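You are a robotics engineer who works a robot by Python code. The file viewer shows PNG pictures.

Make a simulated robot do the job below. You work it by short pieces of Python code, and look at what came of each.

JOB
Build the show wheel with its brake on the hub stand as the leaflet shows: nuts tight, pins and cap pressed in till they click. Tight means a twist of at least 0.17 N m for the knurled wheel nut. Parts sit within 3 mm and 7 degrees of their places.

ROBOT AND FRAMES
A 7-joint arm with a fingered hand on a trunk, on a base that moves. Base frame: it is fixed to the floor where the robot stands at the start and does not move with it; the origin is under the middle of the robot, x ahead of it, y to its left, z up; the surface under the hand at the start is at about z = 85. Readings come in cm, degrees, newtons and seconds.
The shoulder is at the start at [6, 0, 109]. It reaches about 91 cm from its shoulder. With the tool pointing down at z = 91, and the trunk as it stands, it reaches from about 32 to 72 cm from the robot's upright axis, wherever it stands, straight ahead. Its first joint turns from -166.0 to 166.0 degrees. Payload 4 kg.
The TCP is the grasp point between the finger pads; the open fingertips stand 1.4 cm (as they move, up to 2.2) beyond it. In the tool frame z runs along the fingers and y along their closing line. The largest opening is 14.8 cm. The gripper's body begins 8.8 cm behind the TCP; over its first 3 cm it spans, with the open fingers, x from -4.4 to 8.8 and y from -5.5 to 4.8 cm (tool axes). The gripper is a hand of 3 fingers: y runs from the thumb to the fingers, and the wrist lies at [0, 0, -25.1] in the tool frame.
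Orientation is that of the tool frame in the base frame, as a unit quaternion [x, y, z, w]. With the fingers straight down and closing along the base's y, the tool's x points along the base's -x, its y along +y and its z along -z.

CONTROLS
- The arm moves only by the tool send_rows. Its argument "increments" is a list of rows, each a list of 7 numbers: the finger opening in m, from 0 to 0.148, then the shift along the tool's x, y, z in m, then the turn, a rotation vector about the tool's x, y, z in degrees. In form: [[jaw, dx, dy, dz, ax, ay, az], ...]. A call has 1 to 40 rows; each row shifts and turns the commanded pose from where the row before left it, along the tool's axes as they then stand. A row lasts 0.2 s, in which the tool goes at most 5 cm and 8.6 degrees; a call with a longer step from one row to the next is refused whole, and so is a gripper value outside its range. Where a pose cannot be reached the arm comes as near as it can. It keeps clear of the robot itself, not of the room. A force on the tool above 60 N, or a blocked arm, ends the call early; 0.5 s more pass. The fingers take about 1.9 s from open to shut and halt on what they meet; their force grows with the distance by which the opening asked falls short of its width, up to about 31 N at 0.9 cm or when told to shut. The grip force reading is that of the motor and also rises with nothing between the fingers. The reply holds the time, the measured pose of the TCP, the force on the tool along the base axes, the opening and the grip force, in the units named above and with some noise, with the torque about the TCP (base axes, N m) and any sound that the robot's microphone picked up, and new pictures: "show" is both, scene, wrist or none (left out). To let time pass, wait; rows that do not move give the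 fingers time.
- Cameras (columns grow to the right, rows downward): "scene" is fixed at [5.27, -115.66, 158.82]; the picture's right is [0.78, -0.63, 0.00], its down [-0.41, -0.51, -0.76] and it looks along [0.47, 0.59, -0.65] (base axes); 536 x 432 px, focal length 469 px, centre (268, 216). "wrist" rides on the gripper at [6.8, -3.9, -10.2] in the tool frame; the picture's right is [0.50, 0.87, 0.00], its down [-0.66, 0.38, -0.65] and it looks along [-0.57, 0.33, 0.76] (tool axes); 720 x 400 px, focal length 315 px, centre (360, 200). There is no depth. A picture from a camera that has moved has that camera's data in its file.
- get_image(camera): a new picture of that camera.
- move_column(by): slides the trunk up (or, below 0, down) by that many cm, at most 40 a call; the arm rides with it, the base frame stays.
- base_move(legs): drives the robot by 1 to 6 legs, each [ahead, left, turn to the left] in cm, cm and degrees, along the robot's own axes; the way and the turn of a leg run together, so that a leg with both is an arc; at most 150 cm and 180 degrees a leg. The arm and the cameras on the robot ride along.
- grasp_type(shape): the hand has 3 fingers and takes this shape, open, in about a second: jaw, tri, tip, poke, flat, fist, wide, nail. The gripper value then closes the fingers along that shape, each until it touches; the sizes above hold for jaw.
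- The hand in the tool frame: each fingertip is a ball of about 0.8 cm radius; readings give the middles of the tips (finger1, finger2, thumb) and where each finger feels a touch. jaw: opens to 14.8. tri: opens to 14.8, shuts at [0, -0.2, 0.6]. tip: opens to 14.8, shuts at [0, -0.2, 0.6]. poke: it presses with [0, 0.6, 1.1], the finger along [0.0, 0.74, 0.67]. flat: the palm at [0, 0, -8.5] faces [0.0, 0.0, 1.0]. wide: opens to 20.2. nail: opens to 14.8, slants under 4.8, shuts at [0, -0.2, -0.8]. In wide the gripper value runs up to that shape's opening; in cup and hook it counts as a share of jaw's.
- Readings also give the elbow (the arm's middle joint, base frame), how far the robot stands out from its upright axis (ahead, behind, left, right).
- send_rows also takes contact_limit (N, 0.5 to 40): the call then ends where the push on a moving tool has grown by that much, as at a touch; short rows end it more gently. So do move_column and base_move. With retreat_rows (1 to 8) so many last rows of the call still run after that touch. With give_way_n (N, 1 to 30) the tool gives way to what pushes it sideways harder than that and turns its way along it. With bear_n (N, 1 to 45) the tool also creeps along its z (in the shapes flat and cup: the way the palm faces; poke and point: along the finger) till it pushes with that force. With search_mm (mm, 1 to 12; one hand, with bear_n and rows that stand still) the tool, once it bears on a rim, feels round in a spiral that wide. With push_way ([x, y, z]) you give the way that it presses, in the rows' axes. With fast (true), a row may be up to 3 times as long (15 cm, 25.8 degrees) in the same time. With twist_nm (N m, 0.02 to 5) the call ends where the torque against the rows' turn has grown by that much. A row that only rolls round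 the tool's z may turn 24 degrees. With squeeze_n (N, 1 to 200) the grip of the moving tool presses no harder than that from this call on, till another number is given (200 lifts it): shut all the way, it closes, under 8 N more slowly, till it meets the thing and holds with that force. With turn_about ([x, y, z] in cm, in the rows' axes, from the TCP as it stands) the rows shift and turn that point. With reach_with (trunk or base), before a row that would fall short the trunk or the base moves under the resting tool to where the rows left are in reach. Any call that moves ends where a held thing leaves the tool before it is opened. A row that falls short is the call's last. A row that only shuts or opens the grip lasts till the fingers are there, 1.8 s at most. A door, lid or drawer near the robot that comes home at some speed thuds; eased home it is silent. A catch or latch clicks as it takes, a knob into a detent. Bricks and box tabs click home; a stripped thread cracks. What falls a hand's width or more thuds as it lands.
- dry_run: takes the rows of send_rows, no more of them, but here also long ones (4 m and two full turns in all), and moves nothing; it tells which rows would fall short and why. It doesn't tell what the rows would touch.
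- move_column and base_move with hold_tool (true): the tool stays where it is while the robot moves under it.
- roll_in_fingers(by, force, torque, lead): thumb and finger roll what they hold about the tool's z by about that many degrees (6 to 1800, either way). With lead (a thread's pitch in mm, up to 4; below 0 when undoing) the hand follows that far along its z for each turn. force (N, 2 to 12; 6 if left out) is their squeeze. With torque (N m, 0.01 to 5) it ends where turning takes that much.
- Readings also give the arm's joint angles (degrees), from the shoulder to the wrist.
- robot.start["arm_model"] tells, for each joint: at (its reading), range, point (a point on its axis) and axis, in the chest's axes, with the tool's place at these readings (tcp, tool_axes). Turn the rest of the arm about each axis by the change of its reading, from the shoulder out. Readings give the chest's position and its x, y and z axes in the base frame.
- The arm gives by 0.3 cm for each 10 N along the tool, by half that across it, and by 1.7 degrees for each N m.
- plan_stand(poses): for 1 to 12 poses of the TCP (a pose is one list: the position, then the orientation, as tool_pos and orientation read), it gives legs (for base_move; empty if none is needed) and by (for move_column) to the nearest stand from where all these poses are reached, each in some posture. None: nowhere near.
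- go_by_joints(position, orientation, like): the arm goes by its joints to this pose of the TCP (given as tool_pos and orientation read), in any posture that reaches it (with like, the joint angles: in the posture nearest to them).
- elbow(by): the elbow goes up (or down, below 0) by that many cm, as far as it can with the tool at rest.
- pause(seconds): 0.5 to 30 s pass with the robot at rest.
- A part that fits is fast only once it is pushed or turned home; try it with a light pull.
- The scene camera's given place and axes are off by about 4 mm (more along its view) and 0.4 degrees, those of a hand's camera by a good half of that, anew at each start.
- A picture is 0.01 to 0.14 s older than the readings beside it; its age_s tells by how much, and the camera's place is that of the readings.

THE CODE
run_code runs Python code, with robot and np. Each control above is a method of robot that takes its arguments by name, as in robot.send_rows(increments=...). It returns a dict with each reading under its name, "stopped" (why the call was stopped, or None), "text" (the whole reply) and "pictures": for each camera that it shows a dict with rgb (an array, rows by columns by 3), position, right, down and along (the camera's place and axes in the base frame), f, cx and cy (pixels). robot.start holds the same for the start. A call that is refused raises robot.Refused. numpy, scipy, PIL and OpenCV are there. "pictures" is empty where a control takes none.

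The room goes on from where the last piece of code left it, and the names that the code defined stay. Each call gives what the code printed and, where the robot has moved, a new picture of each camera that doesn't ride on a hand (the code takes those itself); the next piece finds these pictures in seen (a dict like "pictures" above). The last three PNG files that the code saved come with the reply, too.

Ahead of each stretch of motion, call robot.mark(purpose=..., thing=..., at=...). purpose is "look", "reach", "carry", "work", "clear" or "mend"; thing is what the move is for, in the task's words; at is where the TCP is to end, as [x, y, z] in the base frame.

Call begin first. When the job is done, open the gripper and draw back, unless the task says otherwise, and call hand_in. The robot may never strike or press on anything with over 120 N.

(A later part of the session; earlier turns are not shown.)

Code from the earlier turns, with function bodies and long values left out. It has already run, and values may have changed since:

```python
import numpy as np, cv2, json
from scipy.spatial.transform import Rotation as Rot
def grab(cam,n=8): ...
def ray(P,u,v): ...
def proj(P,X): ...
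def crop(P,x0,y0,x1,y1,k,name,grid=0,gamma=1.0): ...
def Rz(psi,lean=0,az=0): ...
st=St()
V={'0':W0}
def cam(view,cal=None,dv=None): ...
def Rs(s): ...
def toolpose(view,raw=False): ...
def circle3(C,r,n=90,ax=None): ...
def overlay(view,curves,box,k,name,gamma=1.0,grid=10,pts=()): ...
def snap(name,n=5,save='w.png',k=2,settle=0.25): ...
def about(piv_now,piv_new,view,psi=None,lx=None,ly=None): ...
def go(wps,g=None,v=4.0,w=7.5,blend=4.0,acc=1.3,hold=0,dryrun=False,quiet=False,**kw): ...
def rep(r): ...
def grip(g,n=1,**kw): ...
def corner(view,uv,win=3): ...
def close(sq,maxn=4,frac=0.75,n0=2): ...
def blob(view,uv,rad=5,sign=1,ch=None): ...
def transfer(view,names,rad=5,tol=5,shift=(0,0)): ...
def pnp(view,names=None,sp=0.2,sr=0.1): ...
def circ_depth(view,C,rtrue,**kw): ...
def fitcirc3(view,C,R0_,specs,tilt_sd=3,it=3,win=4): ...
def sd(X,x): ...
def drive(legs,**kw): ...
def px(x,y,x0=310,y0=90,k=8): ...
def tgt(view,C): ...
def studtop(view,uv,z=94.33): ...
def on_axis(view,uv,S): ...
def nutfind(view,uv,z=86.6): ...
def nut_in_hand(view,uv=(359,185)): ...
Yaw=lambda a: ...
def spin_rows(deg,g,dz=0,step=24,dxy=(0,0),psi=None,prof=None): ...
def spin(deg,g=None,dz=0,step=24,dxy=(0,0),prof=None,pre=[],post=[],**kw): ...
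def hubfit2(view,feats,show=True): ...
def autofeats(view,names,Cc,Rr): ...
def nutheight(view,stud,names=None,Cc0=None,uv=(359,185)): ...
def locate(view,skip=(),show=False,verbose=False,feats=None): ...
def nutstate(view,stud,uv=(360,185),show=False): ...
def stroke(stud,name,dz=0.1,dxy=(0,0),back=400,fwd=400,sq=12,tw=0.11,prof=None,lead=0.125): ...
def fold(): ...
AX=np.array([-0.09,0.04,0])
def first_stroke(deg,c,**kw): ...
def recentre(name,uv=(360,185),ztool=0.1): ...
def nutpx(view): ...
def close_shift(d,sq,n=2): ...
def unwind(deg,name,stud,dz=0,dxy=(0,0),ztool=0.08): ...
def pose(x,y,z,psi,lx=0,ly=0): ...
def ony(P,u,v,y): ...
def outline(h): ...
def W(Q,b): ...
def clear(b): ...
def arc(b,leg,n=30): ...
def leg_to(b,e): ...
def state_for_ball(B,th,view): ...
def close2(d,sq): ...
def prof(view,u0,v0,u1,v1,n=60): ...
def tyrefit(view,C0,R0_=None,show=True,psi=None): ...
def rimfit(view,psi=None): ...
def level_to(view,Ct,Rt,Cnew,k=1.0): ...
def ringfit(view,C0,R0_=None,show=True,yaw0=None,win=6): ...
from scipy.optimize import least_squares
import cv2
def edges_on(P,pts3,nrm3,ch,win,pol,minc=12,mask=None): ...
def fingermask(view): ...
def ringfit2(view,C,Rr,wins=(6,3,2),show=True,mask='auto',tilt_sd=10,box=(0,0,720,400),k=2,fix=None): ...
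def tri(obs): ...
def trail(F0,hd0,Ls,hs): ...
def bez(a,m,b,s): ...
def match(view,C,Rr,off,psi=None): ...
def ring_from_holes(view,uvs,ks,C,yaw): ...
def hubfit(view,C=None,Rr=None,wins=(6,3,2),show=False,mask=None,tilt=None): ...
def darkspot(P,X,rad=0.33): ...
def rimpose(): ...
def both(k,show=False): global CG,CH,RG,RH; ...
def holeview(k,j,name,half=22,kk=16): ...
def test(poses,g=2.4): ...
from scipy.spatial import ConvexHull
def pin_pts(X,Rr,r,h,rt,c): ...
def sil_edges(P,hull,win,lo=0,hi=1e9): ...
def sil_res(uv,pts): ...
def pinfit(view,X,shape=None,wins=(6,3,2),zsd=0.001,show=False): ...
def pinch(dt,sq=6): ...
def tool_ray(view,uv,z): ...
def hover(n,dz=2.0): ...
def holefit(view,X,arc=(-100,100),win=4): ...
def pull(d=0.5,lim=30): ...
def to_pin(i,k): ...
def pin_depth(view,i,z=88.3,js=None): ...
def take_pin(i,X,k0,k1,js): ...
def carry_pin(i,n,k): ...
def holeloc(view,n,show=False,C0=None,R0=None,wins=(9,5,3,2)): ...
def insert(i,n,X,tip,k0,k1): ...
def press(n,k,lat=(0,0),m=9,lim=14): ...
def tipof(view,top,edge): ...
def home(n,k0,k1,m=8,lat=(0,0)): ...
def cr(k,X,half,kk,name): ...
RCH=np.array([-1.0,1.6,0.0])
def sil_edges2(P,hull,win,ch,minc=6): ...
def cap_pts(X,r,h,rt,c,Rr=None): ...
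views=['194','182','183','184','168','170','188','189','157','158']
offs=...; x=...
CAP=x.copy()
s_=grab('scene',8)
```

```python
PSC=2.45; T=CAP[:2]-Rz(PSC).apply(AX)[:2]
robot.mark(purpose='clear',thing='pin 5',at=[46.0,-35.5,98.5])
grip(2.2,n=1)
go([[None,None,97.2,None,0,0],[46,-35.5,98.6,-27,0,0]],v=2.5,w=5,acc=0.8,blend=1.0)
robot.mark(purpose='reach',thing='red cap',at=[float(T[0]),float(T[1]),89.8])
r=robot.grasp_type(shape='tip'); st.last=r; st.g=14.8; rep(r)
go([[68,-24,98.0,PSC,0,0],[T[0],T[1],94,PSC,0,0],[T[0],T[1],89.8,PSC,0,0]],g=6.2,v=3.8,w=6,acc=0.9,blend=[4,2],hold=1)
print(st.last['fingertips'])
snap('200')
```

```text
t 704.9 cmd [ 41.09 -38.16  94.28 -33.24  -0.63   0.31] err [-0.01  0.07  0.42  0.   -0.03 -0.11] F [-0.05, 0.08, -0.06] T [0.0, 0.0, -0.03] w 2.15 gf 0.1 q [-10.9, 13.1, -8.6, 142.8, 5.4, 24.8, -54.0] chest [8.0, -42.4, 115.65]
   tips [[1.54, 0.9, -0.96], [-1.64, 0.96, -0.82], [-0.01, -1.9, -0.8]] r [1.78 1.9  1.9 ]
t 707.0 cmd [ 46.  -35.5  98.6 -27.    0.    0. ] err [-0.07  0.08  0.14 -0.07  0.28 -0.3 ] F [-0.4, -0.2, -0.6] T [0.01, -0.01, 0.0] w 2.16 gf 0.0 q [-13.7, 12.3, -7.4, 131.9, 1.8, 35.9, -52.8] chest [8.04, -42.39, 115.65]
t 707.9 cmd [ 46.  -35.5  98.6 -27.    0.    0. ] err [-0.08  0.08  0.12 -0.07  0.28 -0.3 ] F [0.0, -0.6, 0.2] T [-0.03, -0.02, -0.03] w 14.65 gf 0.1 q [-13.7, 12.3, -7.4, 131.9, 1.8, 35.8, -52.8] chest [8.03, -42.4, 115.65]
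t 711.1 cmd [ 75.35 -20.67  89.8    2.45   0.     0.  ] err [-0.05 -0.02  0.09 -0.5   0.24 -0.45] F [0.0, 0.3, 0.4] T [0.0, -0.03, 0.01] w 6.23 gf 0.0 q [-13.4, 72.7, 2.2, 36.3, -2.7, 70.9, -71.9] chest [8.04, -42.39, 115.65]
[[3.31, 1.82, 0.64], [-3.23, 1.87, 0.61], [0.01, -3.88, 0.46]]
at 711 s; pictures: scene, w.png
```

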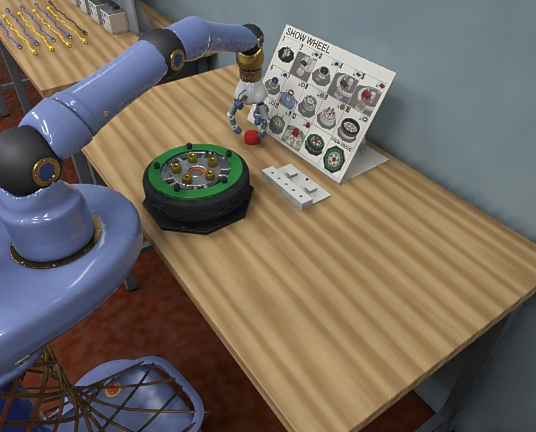

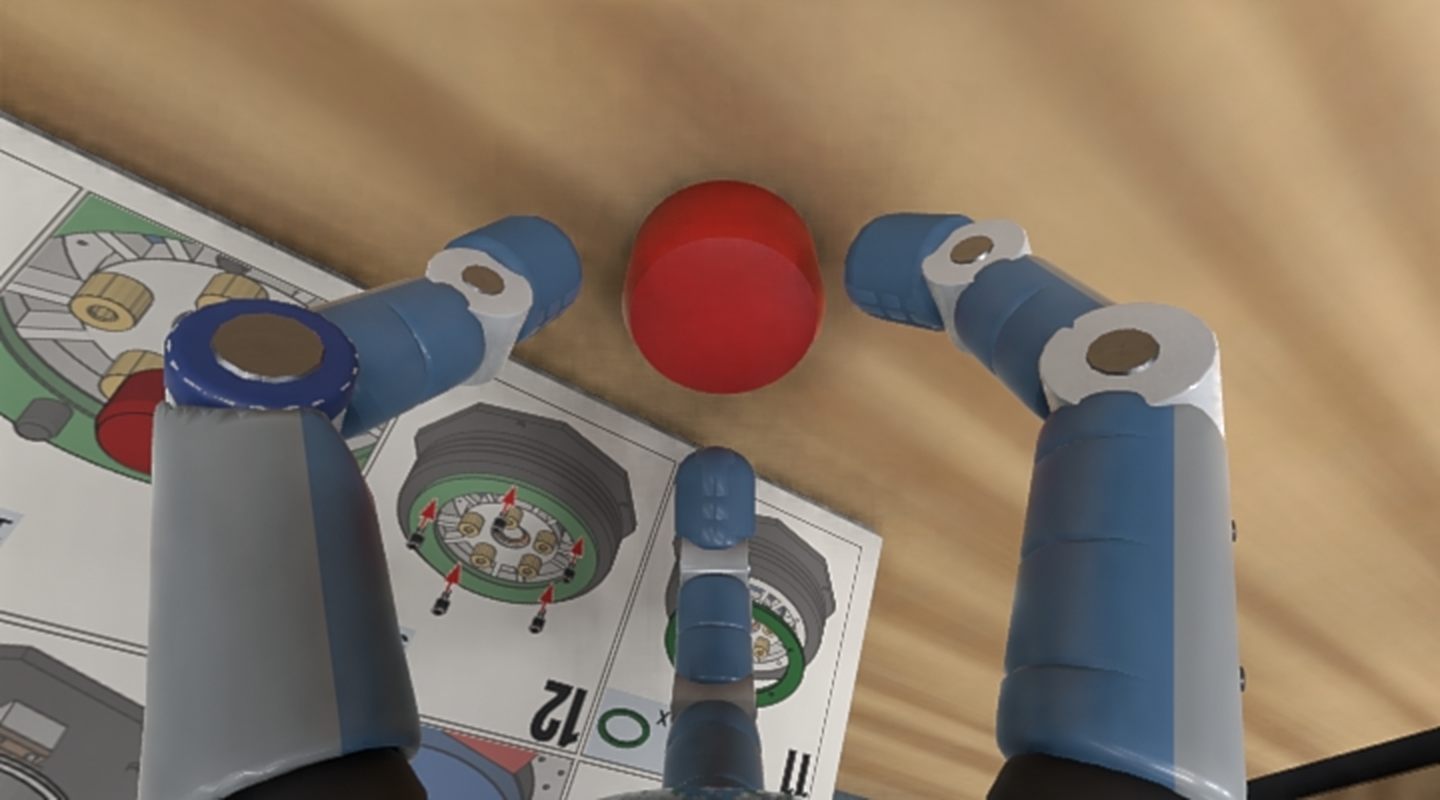

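```python
views=['194','182','183','168','188','200']; offs=np.zeros((len(views),3)); x=CAP.copy(); sdv=np.array([0.08]*5+[0.12])[:,None]
for win in (8,4,2):
    obs=[]
    for k,o in zip(views,offs):
        P=cam(k); uv=proj(P,cap_pts(x[:3]+o,*x[3:])); obs.append(sil_edges2(P,uv[ConvexHull(uv).vertices],win,RCH))
    def res(y):
        O=y[7:].reshape(-1,3); return np.r_[np.concatenate([sil_res(proj(cam(k),cap_pts(y[:3]+o,*y[3:7])),pts)/0.6 for k,o,pts in zip(views,O,obs)]),(O/sdv).ravel()]
    s=least_squares(res,np.r_[x,offs.ravel()],loss='soft_l1'); x=s.x[:7]; offs=s.x[7:].reshape(-1,3); print(np.round(x,3),np.median(np.abs(s.fun)),offs[-1])
CAP=x.copy(); XC=x[:3]+offs[-1]; p,R=toolpose('200'); print('in tool',R.inv().apply(XC-p))
overlay('200',list(cap_pts(XC,*x[3:]).reshape(3,-1,3)),(292,75,432,215),7,'c.png',grid=0,gamma=0.8)
```

```text
[ 75.377 -20.626  87.834   2.384   2.486   2.18    0.669] 0.18281773302173104 [0.005 0.007 0.112]
[ 75.376 -20.625  87.837   2.384   2.489   2.176   0.662] 0.17860579286358796 [0.006 0.005 0.115]
[ 75.373 -20.626  87.841   2.383   2.491   2.172   0.636] 0.1711450617256105 [0.005 0.002 0.122]
in tool [-0.079  0.317  2.015]
at 711 s; pictures: c.png
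```

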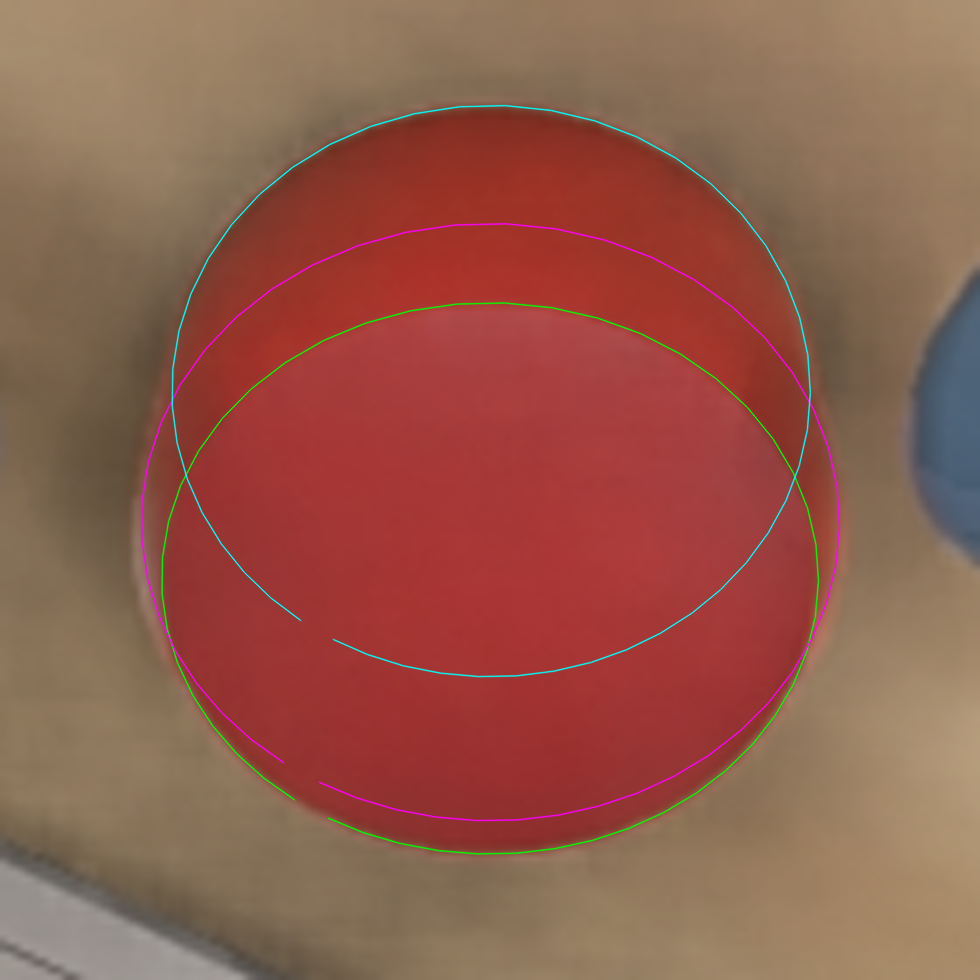

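```python
def capfit(view,X,wins=(8,4,2),Rr=None,mask=None,show=False):
    P=cam(view); X=np.array(X,float)
    for win in wins:
        uv=proj(P,cap_pts(X,*CAP[3:],Rr)); pts=sil_edges2(P,uv[ConvexHull(uv).vertices],win,RCH)
        if mask is not None: pts=pts[~mask[pts[:,1].astype(int),pts[:,0].astype(int)]]
        s=least_squares(lambda y:sil_res(proj(P,cap_pts(y,*CAP[3:],Rr)),pts)/0.3,X,loss='cauchy'); X=s.x
    p,R=toolpose(view); print('cap',np.round(X,3),len(pts),'mad %.2f'%np.median(np.abs(s.fun)),'in tool',np.round(R.inv().apply(X-p),3))
    if show: c=proj(P,X-[0,0,1]).astype(int); overlay(view,list(cap_pts(X,*CAP[3:],Rr).reshape(3,-1,3)),(c[0]-80,max(0,c[1]-80),c[0]+80,c[1]+80),6,'c.png',grid=0,gamma=0.8)
    return X
CT=np.array([-0.10,0.04,0.22])
s=about(p+R.apply(CT),XC,'200'); s1=s.copy(); s1[2]+=1.0
robot.mark(purpose='reach',thing='red cap',at=[float(v) for v in s[:3]])
go([list(s1),list(s)],v=0.6,acc=0.2,blend=0.4,contact_limit=4,hold=1)
snap('201'); p,R=toolpose('201'); XC=capfit('201',XC); dt=R.inv().apply(XC-p)-CT; print(dt)
if np.abs(dt).max()<0.4:
    r=robot.send_rows(increments=[[0.055,*(dt/100),0,0,0],[0,0,0,0,0,0,0]],squeeze_n=8); st.s[:3]+=Rs(st.s).apply(dt); st.g=0; st.last=r; rep(r); print(r['fingertips'])
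    snap('202'); XC=capfit('202',XC,show=True)
```

```text
t 712.7 cmd [ 75.33 -20.41  88.     2.45   0.     0.  ] err [ 0.1  -0.04  0.05 -0.5   0.24 -0.45] F [0.7, 0.5, -0.1] T [0.01, -0.04, -0.03] w 6.23 gf 0.0 q [-13.7, 75.1, 2.2, 35.1, -2.8, 69.9, -71.6] chest [8.04, -42.39, 115.65]
cap [ 75.307 -20.498  87.993] 237 mad 0.38 in tool [-0.067 -0.03   0.126]
[ 0.033 -0.07  -0.094]
t 714.4 cmd [ 75.3  -20.48  88.1    2.45   0.     0.  ] err [-0.01 -0.18  0.19 -0.5   0.24 -0.45] F [-0.9, 0.7, 0.4] T [0.0, -0.01, 0.01] w 4.37 gf 8.5 q [-13.5, 74.8, 2.2, 35.2, -2.8, 69.9, -71.7] chest [8.03, -42.39, 115.65]
    {'touch': [[2.04, 1.23, 0.8], [-2.23, 1.18, 0.79], [-0.09, -2.41, 0.74]]}
[[2.46, 1.37, 0.65], [-2.6, 1.47, 0.46], [0.01, -2.94, 0.46]]
cap [ 75.313 -20.751  87.756] 185 mad 0.36 in tool [-0.077 -0.011  0.318]
at 714 s; pictures: scene, w.png, c.png
```

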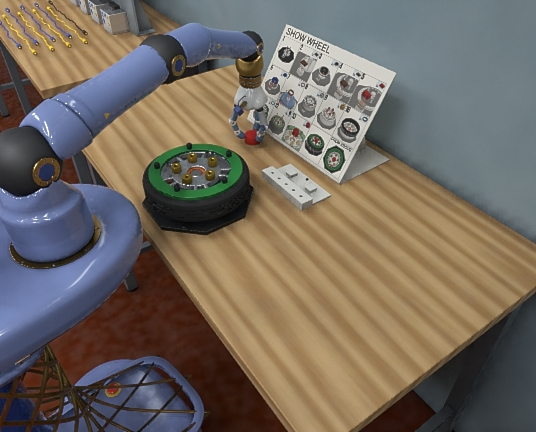

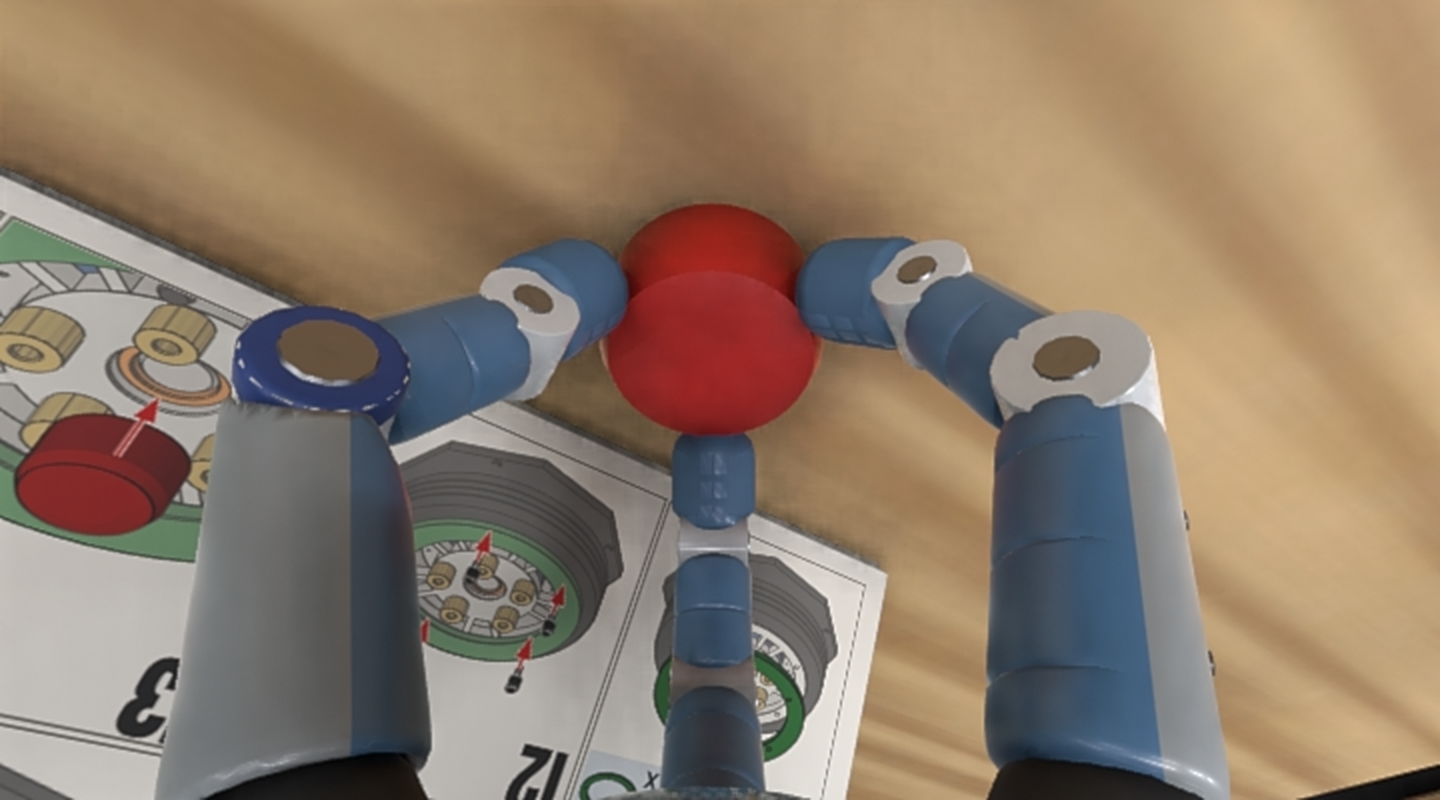

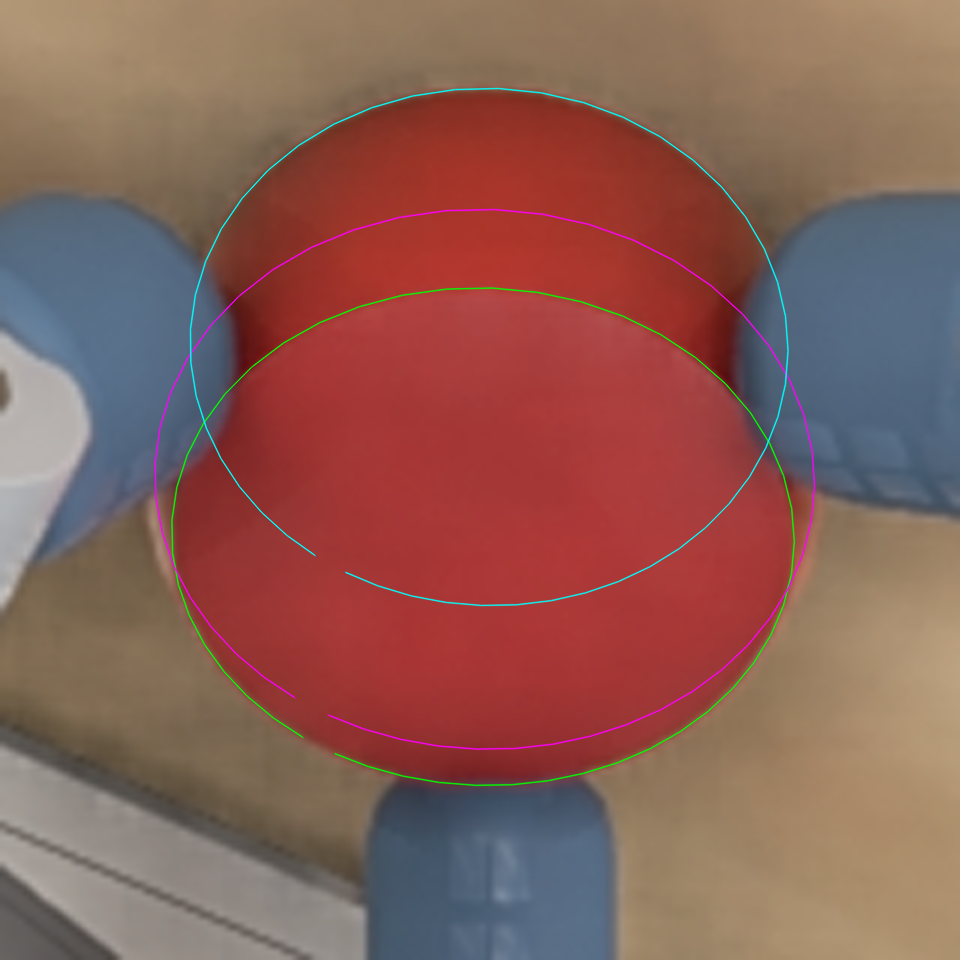

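```python
robot.mark(purpose='carry',thing='red cap',at=[49.0,-33.45,97.0])
go([[None,None,90.0,None,None,None]],v=0.9,acc=0.35)
snap('203'); p,R=toolpose('203'); XC=capfit('203',p+R.apply([-0.08,0,0.33])); q=R.inv().apply(XC-p)
if q[2]<0.45 and st.last['finger_force']>4:
    off=(p-st.s[:3])*0.6; h=np.array([49.05,-33.42,97.0])-Rz(PSC).apply([q[0],q[1],0])-off
    go([[73,-21.6,97,None,None,None],[64,-26,99.8,None,None,None],[h[0],h[1],99.8,None,None,None],[h[0],h[1],h[2],None,None,None]],v=3.0,acc=0.55,blend=[4,4,1.3],hold=1)
    snap('204'); p,R=toolpose('204'); XC=capfit('204',p+R.apply(q))
```

```text
t 715.5 cmd [ 75.3  -20.48  90.     2.45   0.     0.  ] err [ 0.18 -0.09  0.08 -0.5   0.35 -0.45] F [0.1, -0.6, -0.8] T [0.02, -0.01, 0.01] w 4.4 gf 7.4 q [-13.5, 72.9, 2.3, 35.7, -2.9, 71.3, -71.7] chest [8.05, -42.39, 115.65]
    {'touch': [[2.02, 1.12, 0.8], [-2.2, 1.22, 0.83], [0.02, -2.41, 0.75]]}
cap [ 75.473 -20.726  89.786] 185 mad 0.42 in tool [-0.083 -0.028  0.332]
t 719.3 cmd [ 48.91 -33.26  96.93   2.45   0.     0.  ] err [ 0.13  0.07  0.18 -0.5   0.24 -0.45] F [-0.2, 0.2, -0.5] T [0.02, -0.01, 0.0] w 4.35 gf 7.9 q [-8.5, 18.9, 0.6, 125.5, -1.2, 35.5, -76.7] chest [8.03, -42.4, 115.61]
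    {'touch': [[1.89, 1.18, 0.77], [-2.2, 1.08, 0.82], [0.03, -2.3, 0.82]]}
cap [ 49.056 -33.441  96.754] 157 mad 0.81 in tool [-0.088 -0.039  0.367]
at 719 s; pictures: scene, w.png
```

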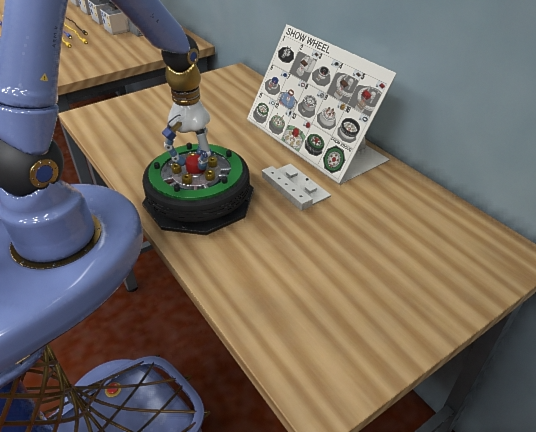

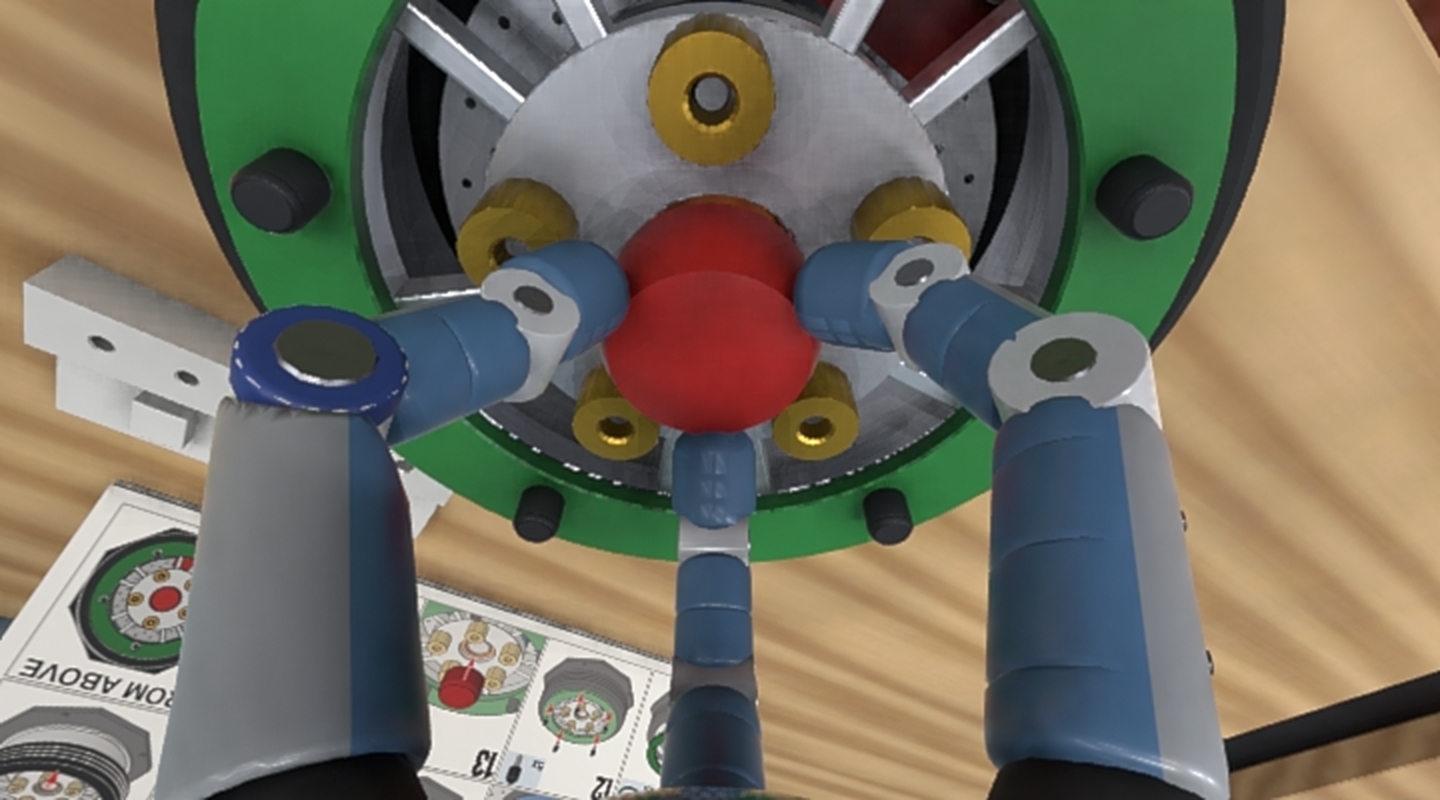

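```python
M=np.zeros((400,720),np.uint8)
for poly in ([(70,400),(110,190),(115,160),(190,150),(238,130),(285,116),(305,125),(330,100),(385,98),(402,122),(440,115),(490,120),(500,145),(580,155),(625,400),(490,400),(490,215),(440,180),(412,178),(385,212),(380,400),(333,400),(333,212),(302,180),(275,205),(200,225),(220,400)],):
    cv2.fillPoly(M,[np.array(poly,np.int32)],1)
CM=M.astype(bool)
def wheel(k,show=False):
    C1,R1=hubfit(k,mask=CM,show=show,wins=(5,3,2)); C2,R2=ringfit2(k,C1+[0,0,0.82],Yaw(67.6),wins=(6,3,2),show=False,mask=CM,tilt_sd=0.3)
    p,R=toolpose(k); B1=C1+R1.apply([0.025,0.01,0]); B2=C2-R2.apply([0,0,0.825]); print('bore in tool by nuts',np.round(R.inv().apply(B1-p),3),'by ring',np.round(R.inv().apply(B2-p),3)); return B1,B2,R1
B1,B2,R1=wheel('204',True)
XC=capfit('204',p+R.apply(q),wins=(3,2),Rr=None); print('cap bottom in tool',R.inv().apply(XC-[0,0,2.49]-p)); XC3=capfit('203',toolpose('203')[0]+toolpose('203')[1].apply(q))
```

```text
hub [ 49.009 -33.39   93.424] yaw -3.58 lean [-0.05  0.05] [30, 27, 34] mad 0.25 dr -0.008
ring [ 49.004 -33.393  94.237] yaw 67.60 lean [0.13 0.05] n [72] mad 0.29 in tool [-0.029  0.033  2.884] n tool [-0.34 -0.46] sd [0.026 0.019 0.007 0.098 0.131 0.5  ]
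bore in tool by nuts [-0.057  0.05   3.697] by ring [-0.024  0.04   3.709]
cap [ 49.061 -33.438  96.747] 158 mad 0.79 in tool [-0.094 -0.036  0.375]
cap bottom in tool [-0.085 -0.014  2.865]
cap [ 75.473 -20.726  89.786] 185 mad 0.42 in tool [-0.083 -0.028  0.332]
at 719 s; pictures: h.png
```

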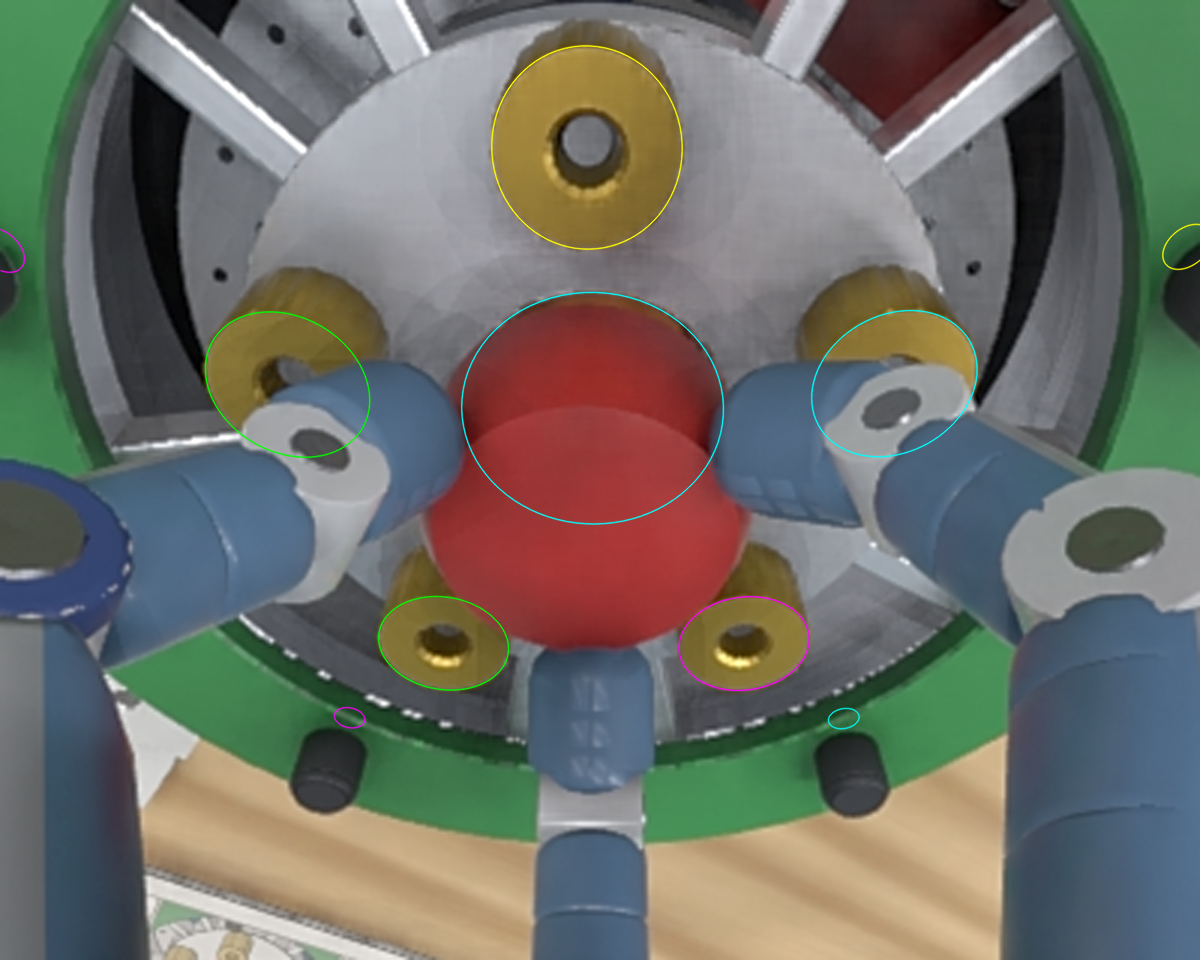

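```python
robot.mark(purpose='work',thing='red cap',at=[49.03,-33.38,96.2])
rows=[[0,0.0002,0.0003,0.001,0,0,0],[0,0.00015,0.00025,0.0015,0,0,0]]+[[0,0,0,0.0012,0,0,0]]*5
r=robot.send_rows(increments=rows,contact_limit=4); st.last=r; rep(r)
snap('205'); p,R=toolpose('205'); st.s[:3]=p; B1,B2,R1=wheel('205'); XC=capfit('205',p+R.apply(q),wins=(4,2)); print('cap top over rim',XC[2]-B1[2],'off',np.round((XC-B1)[:2],3))
```

```text
t 721.1 cmd [ 48.91 -33.26  96.93   2.45   0.     0.  ] err [-0.05  0.07 -0.39 -0.5   0.23 -0.34] F [0.2, 0.6, 0.8] T [0.03, 0.03, 0.0] w 4.3 gf 8.2 q [-8.7, 19.3, 0.7, 125.9, -1.3, 34.7, -76.4] chest [8.03, -42.4, 115.61]
   STOP stopped in row 6: the force on the tool changed by as much as was asked; the commanded pose now lies on the row's line, as far along as the tool got
    {'touch': [[1.8, 1.16, 0.79], [-2.06, 0.93, 0.73], [0.07, -2.35, 0.75]]}
hub [ 49.092 -33.367  93.292] yaw -3.56 lean [-0.04  0.03] [32, 26, 34] mad 0.17 dr -0.012
ring [ 49.09  -33.37   94.092] yaw 67.60 lean [ 0.01 -0.02] n [71] mad 0.27 in tool [-0.18  -0.093  2.479] n tool [-0.33 -0.44] sd [0.024 0.019 0.006 0.098 0.117 0.5  ]
bore in tool by nuts [-0.204 -0.078  3.279] by ring [-0.176 -0.087  3.304]
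cap [ 49.031 -33.353  96.058] 178 mad 0.51 in tool [-0.133 -0.09   0.513]
cap top over rim 2.7657638838380763 off [-0.086  0.006]
at 721 s; pictures: scene, w.png
```

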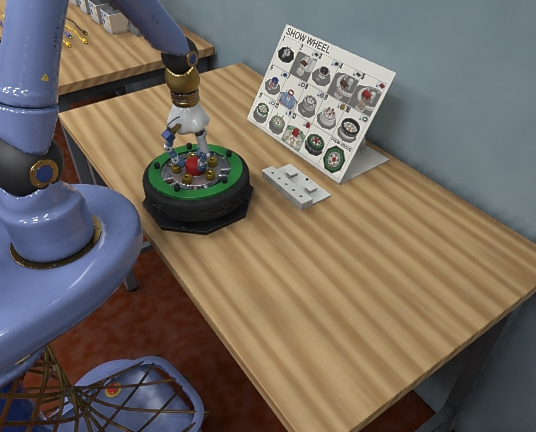

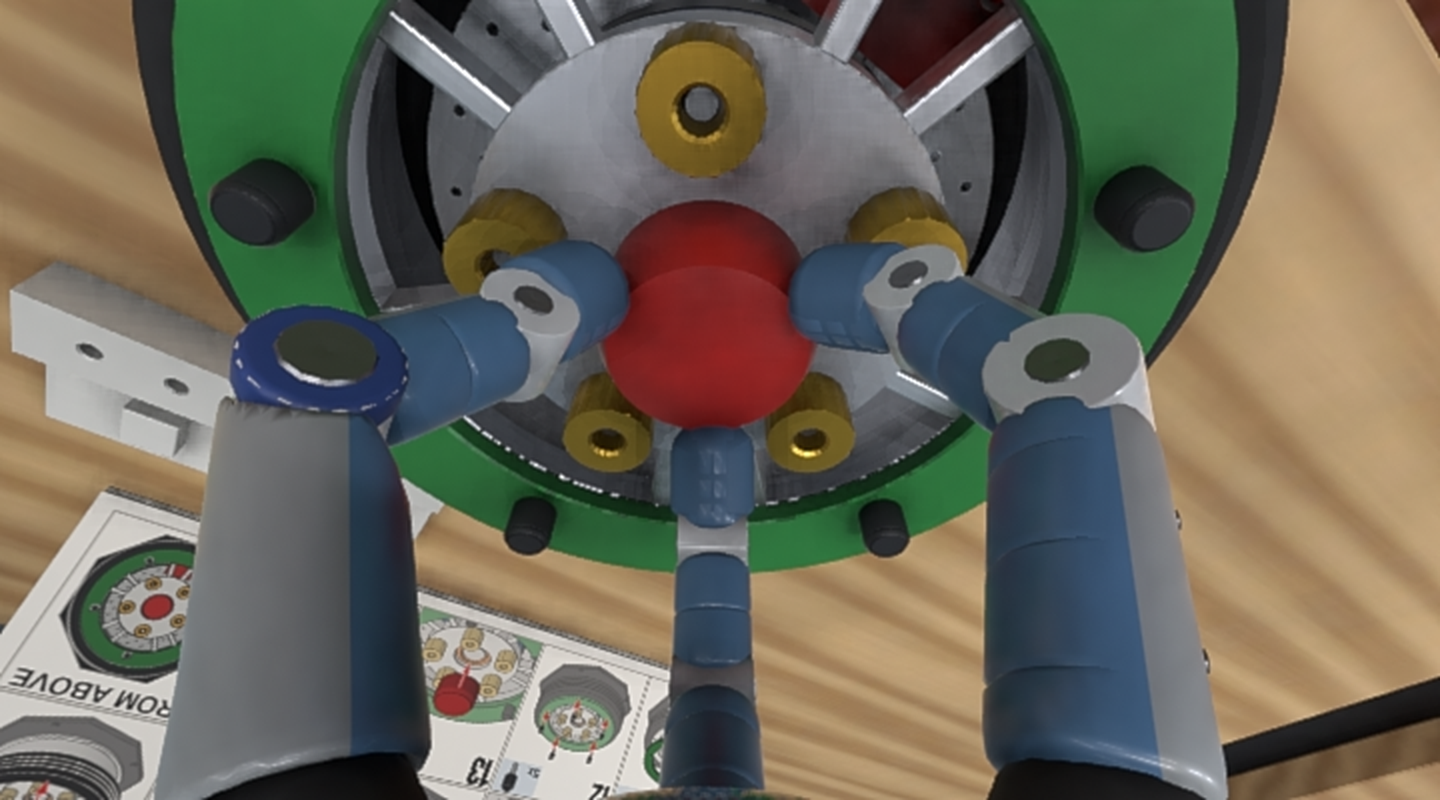

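```python
def capfit5(view,X,show=True):
    P=cam(view); x=np.r_[X,0,0]; T=lambda y:Rot.from_rotvec([y[3],y[4],0],degrees=True)
    for win in (3,2):
        pts3=cap_pts(x[:3],*CAP[3:],T(x)); uv=proj(P,pts3); pts=sil_edges2(P,uv[ConvexHull(uv).vertices],win,RCH)
        a=np.radians(st.s[3]+210+np.arange(-45,46,5.)); e=np.stack([np.cos(a),np.sin(a),0*a],1)
        uv2,i=edges_on(P,x[:3]+T(x).apply(CAP[5]*e),e,(0,0.5,0.5),win,-1,minc=2)
        def res(y):
            n=T(y).apply([0,0,1]); D=np.array([ray(P,*q_) for q_ in uv2]); tt=((y[:3]-P['position'])@n)/(D@n); rr=np.linalg.norm(P['position']+D*tt[:,None]-y[:3],axis=1)
            return np.r_[sil_res(proj(P,cap_pts(y[:3],*CAP[3:],T(y))),pts)/0.3,(rr-CAP[5]+0.02)/0.02]
        s=least_squares(res,x,loss='cauchy'); x=s.x
    n=T(x).apply([0,0,1]); print('cap top',np.round(x[:3],3),'lean',np.round(np.degrees(n[:2]),2),'bottom',np.round(x[:3]-2.49*n,3),len(uv2),'mad %.2f'%np.median(np.abs(s.fun)))
    if show: c=proj(P,x[:3]-[0,0,1]).astype(int); overlay(view,list(cap_pts(x[:3],*CAP[3:],T(x)).reshape(3,-1,3)),(c[0]-80,max(0,c[1]-80),c[0]+80,c[1]+80),6,'c.png',grid=0,gamma=0.8)
    return x[:3],n
capfit5('202',toolpose('202')[0]+toolpose('202')[1].apply([-0.08,0,0.32]),False); capfit5('204',np.array([49.06,-33.44,96.75]),False)
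XC,n=capfit5('205',XC); print(B1,B2)
```

```text
cap top [ 75.31  -20.75   87.756] lean [-0.14  0.05] bottom [ 75.316 -20.752  85.266] 19 mad 0.35
cap top [ 49.067 -33.418  96.748] lean [0.14 0.74] bottom [ 49.06  -33.45   94.259] 18 mad 0.57
cap top [ 49.008 -33.331  96.06 ] lean [-0.75  0.9 ] bottom [ 49.041 -33.371  93.571] 18 mad 0.38
[ 49.118 -33.359  93.292] [ 49.09  -33.369  93.267]
at 721 s; pictures: c.png
```

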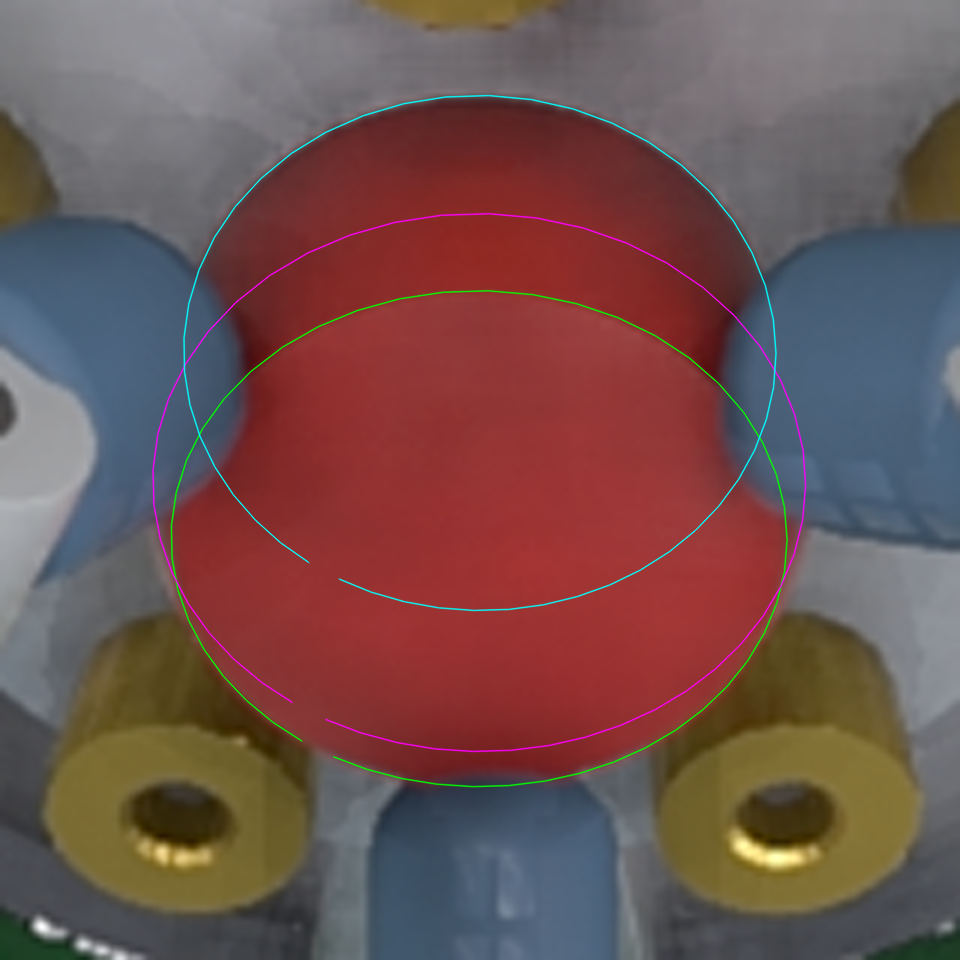

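```python
rows=[[0,-0.0005,0,0.0003,0,0,0],[0,-0.0004,-0.0001,0.0007,0,0,0]]+[[0,0,0,0.0012,0,0,0]]*7
r=robot.send_rows(increments=rows,contact_limit=22,squeeze_n=11); st.last=r; rep(r); print(r['fingertips'])
snap('206'); p,R=toolpose('206'); st.s[:3]=p; B1,B2,R1=wheel('206'); XC=capfit('206',B1+[0,0,2.55],wins=(6,3,2)); XC,n=capfit5('206',XC); print('cap top over rim',XC[2]-B1[2],'off',np.round((XC-B1)[:2],3))
```

```text
t 723.3 cmd [ 48.89 -33.26  96.57   2.45   0.     0.  ] err [ 0.11  0.07 -0.19 -0.5   0.47 -0.45] F [-1.9, -0.8, 16.5] T [0.02, 0.01, 0.01] w 4.53 gf 10.4 q [-8.6, 19.8, 0.7, 126.0, -1.3, 34.0, -76.3] chest [7.91, -42.58, 115.61]
    {'touch': [[1.93, 0.96, 0.69], [-2.07, 1.01, 0.66], [0.02, -2.38, 0.67]], 'heard': 'snap'}
[[2.25, 1.14, 0.4], [-2.4, 1.26, 0.42], [0.01, -2.94, 0.46]]
hub [ 49.115 -33.536  93.272] yaw -3.53 lean [-0.07 -0.01] [32, 26, 34] mad 0.23 dr -0.009
ring [ 49.106 -33.542  94.084] yaw 67.60 lean [ 0.07 -0.02] n [70] mad 0.26 in tool [-0.135 -0.099  2.205] n tool [-0.59 -0.39] sd [0.024 0.019 0.006 0.097 0.116 0.5  ]
bore in tool by nuts [-0.162 -0.08   3.017] by ring [-0.126 -0.093  3.03 ]
cap [ 49.04  -33.57   95.908] 176 mad 0.48 in tool [-0.084 -0.136  0.381]
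cap top [ 49.036 -33.571  95.908] lean [-0.14  0.02] bottom [ 49.042 -33.571  93.418] 18 mad 0.45
cap top over rim 2.6365035491621 off [-0.105 -0.043]
at 723 s; pictures: scene, w.png, c.png
```

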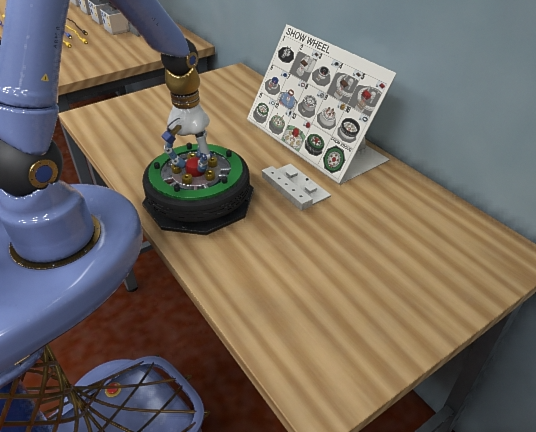

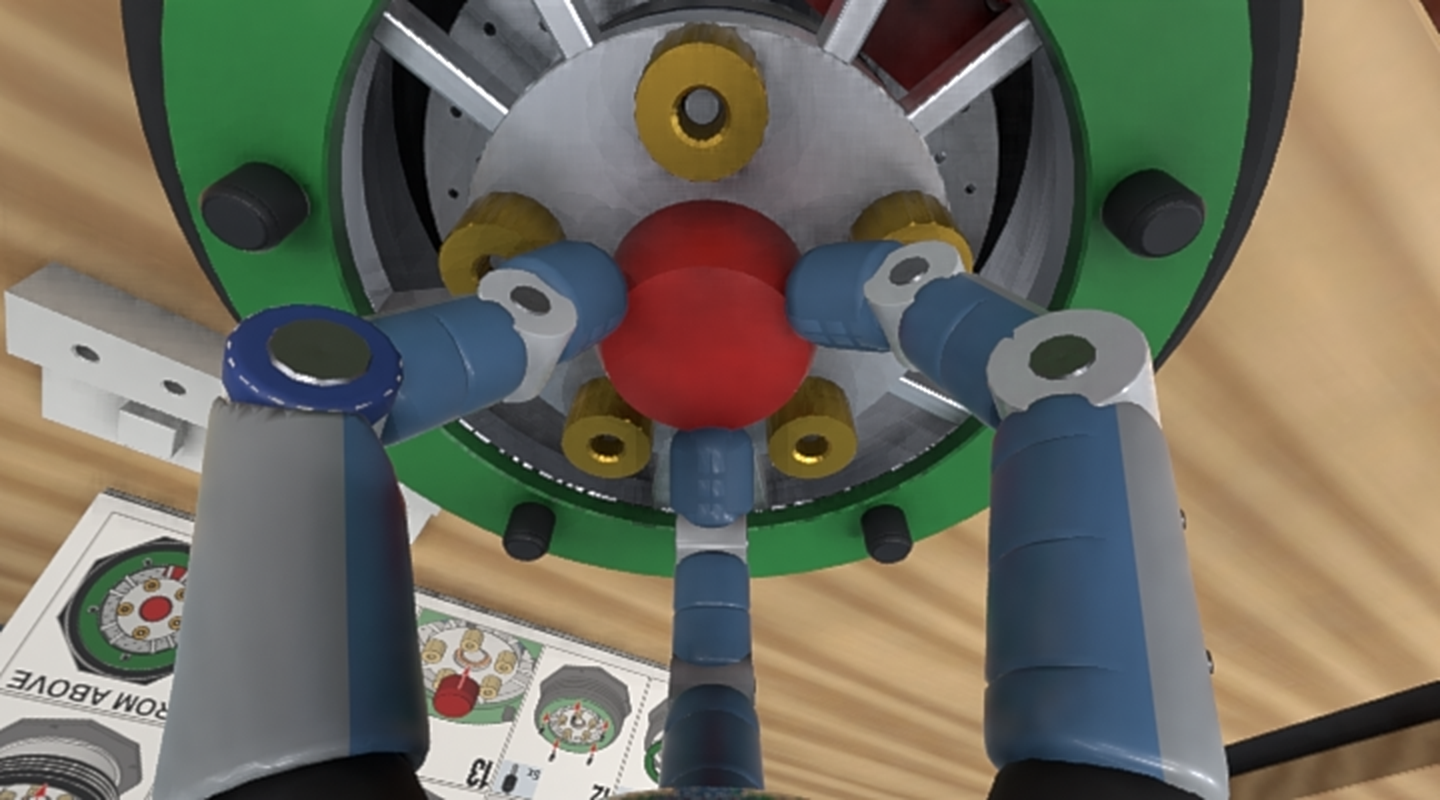

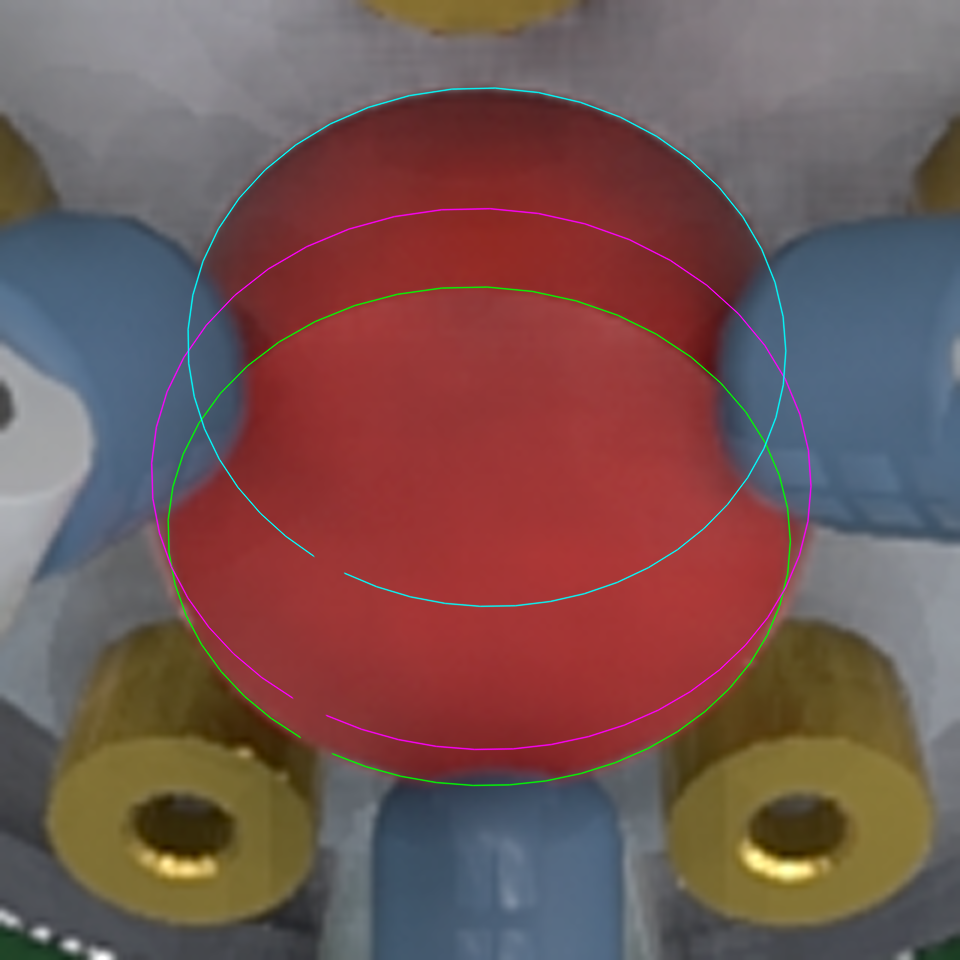

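```python
import inspect
robot.mark(purpose='work', thing='red cap', at=[49.0,-33.3,96.9])
r=pull(0.8)
print(r['text'])
v=snap('207')
```

```text
t 724.7 cmd [ 48.95 -33.43  97.09   2.45   0.     0.  ] err [-0.07  0.4  -0.32 -0.5   0.24 -0.45] F [-0.53, -0.03, -1.31] T [0.01, 0.0, 0.0] w 4.36 gf 5.3 q [-8.6, 19.3, 0.8, 125.8, -1.4, 34.8, -76.4] chest [7.93, -42.41, 115.6]
    {'touch': [[1.81, 0.95, 0.77], [-2.05, 0.85, 0.78], [-0.04, -2.26, 0.81]]}
t: 724.7
tool_pos: [48.88, -33.03, 96.77]
orientation: [-0.017, 1.0, -0.004, 0.002]
wrist_force: [-0.1, 0.4, 0.2]
mean force: [-0.53, -0.03, -1.31]
wrist_torque: [0.01, 0.0, 0.0]
gripper_width: 4.36
finger_force: 5.3
shape: tip
fingertips: [[2.27, 1.22, 0.5], [-2.45, 1.26, 0.48], [-0.02, -2.81, 0.51]]
touch: [[1.81, 0.95, 0.77], [-2.05, 0.85, 0.78], [-0.04, -2.26, 0.81]]
joint angles: [-8.6, 19.3, 0.8, 125.8, -1.4, 34.8, -76.4]
elbow: [27.9, -38.63, 146.43]
joints allow a turn about the tool's z of: [310.0, -150.0]
trunk travel left (down, up): [-59.1, -0.1]
robot x, y, heading: [7.6, -42.38, 5.0]
stands out: [48.2, 34.0, 32.6, 28.8]
chest position: [7.93, -42.41, 115.6]
chest axes: [[0.9959, 0.0904, 0.0], [-0.0904, 0.9959, 0.0], [0.0, 0.0, 1.0]]
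at 725 s; pictures: scene, w.png
```

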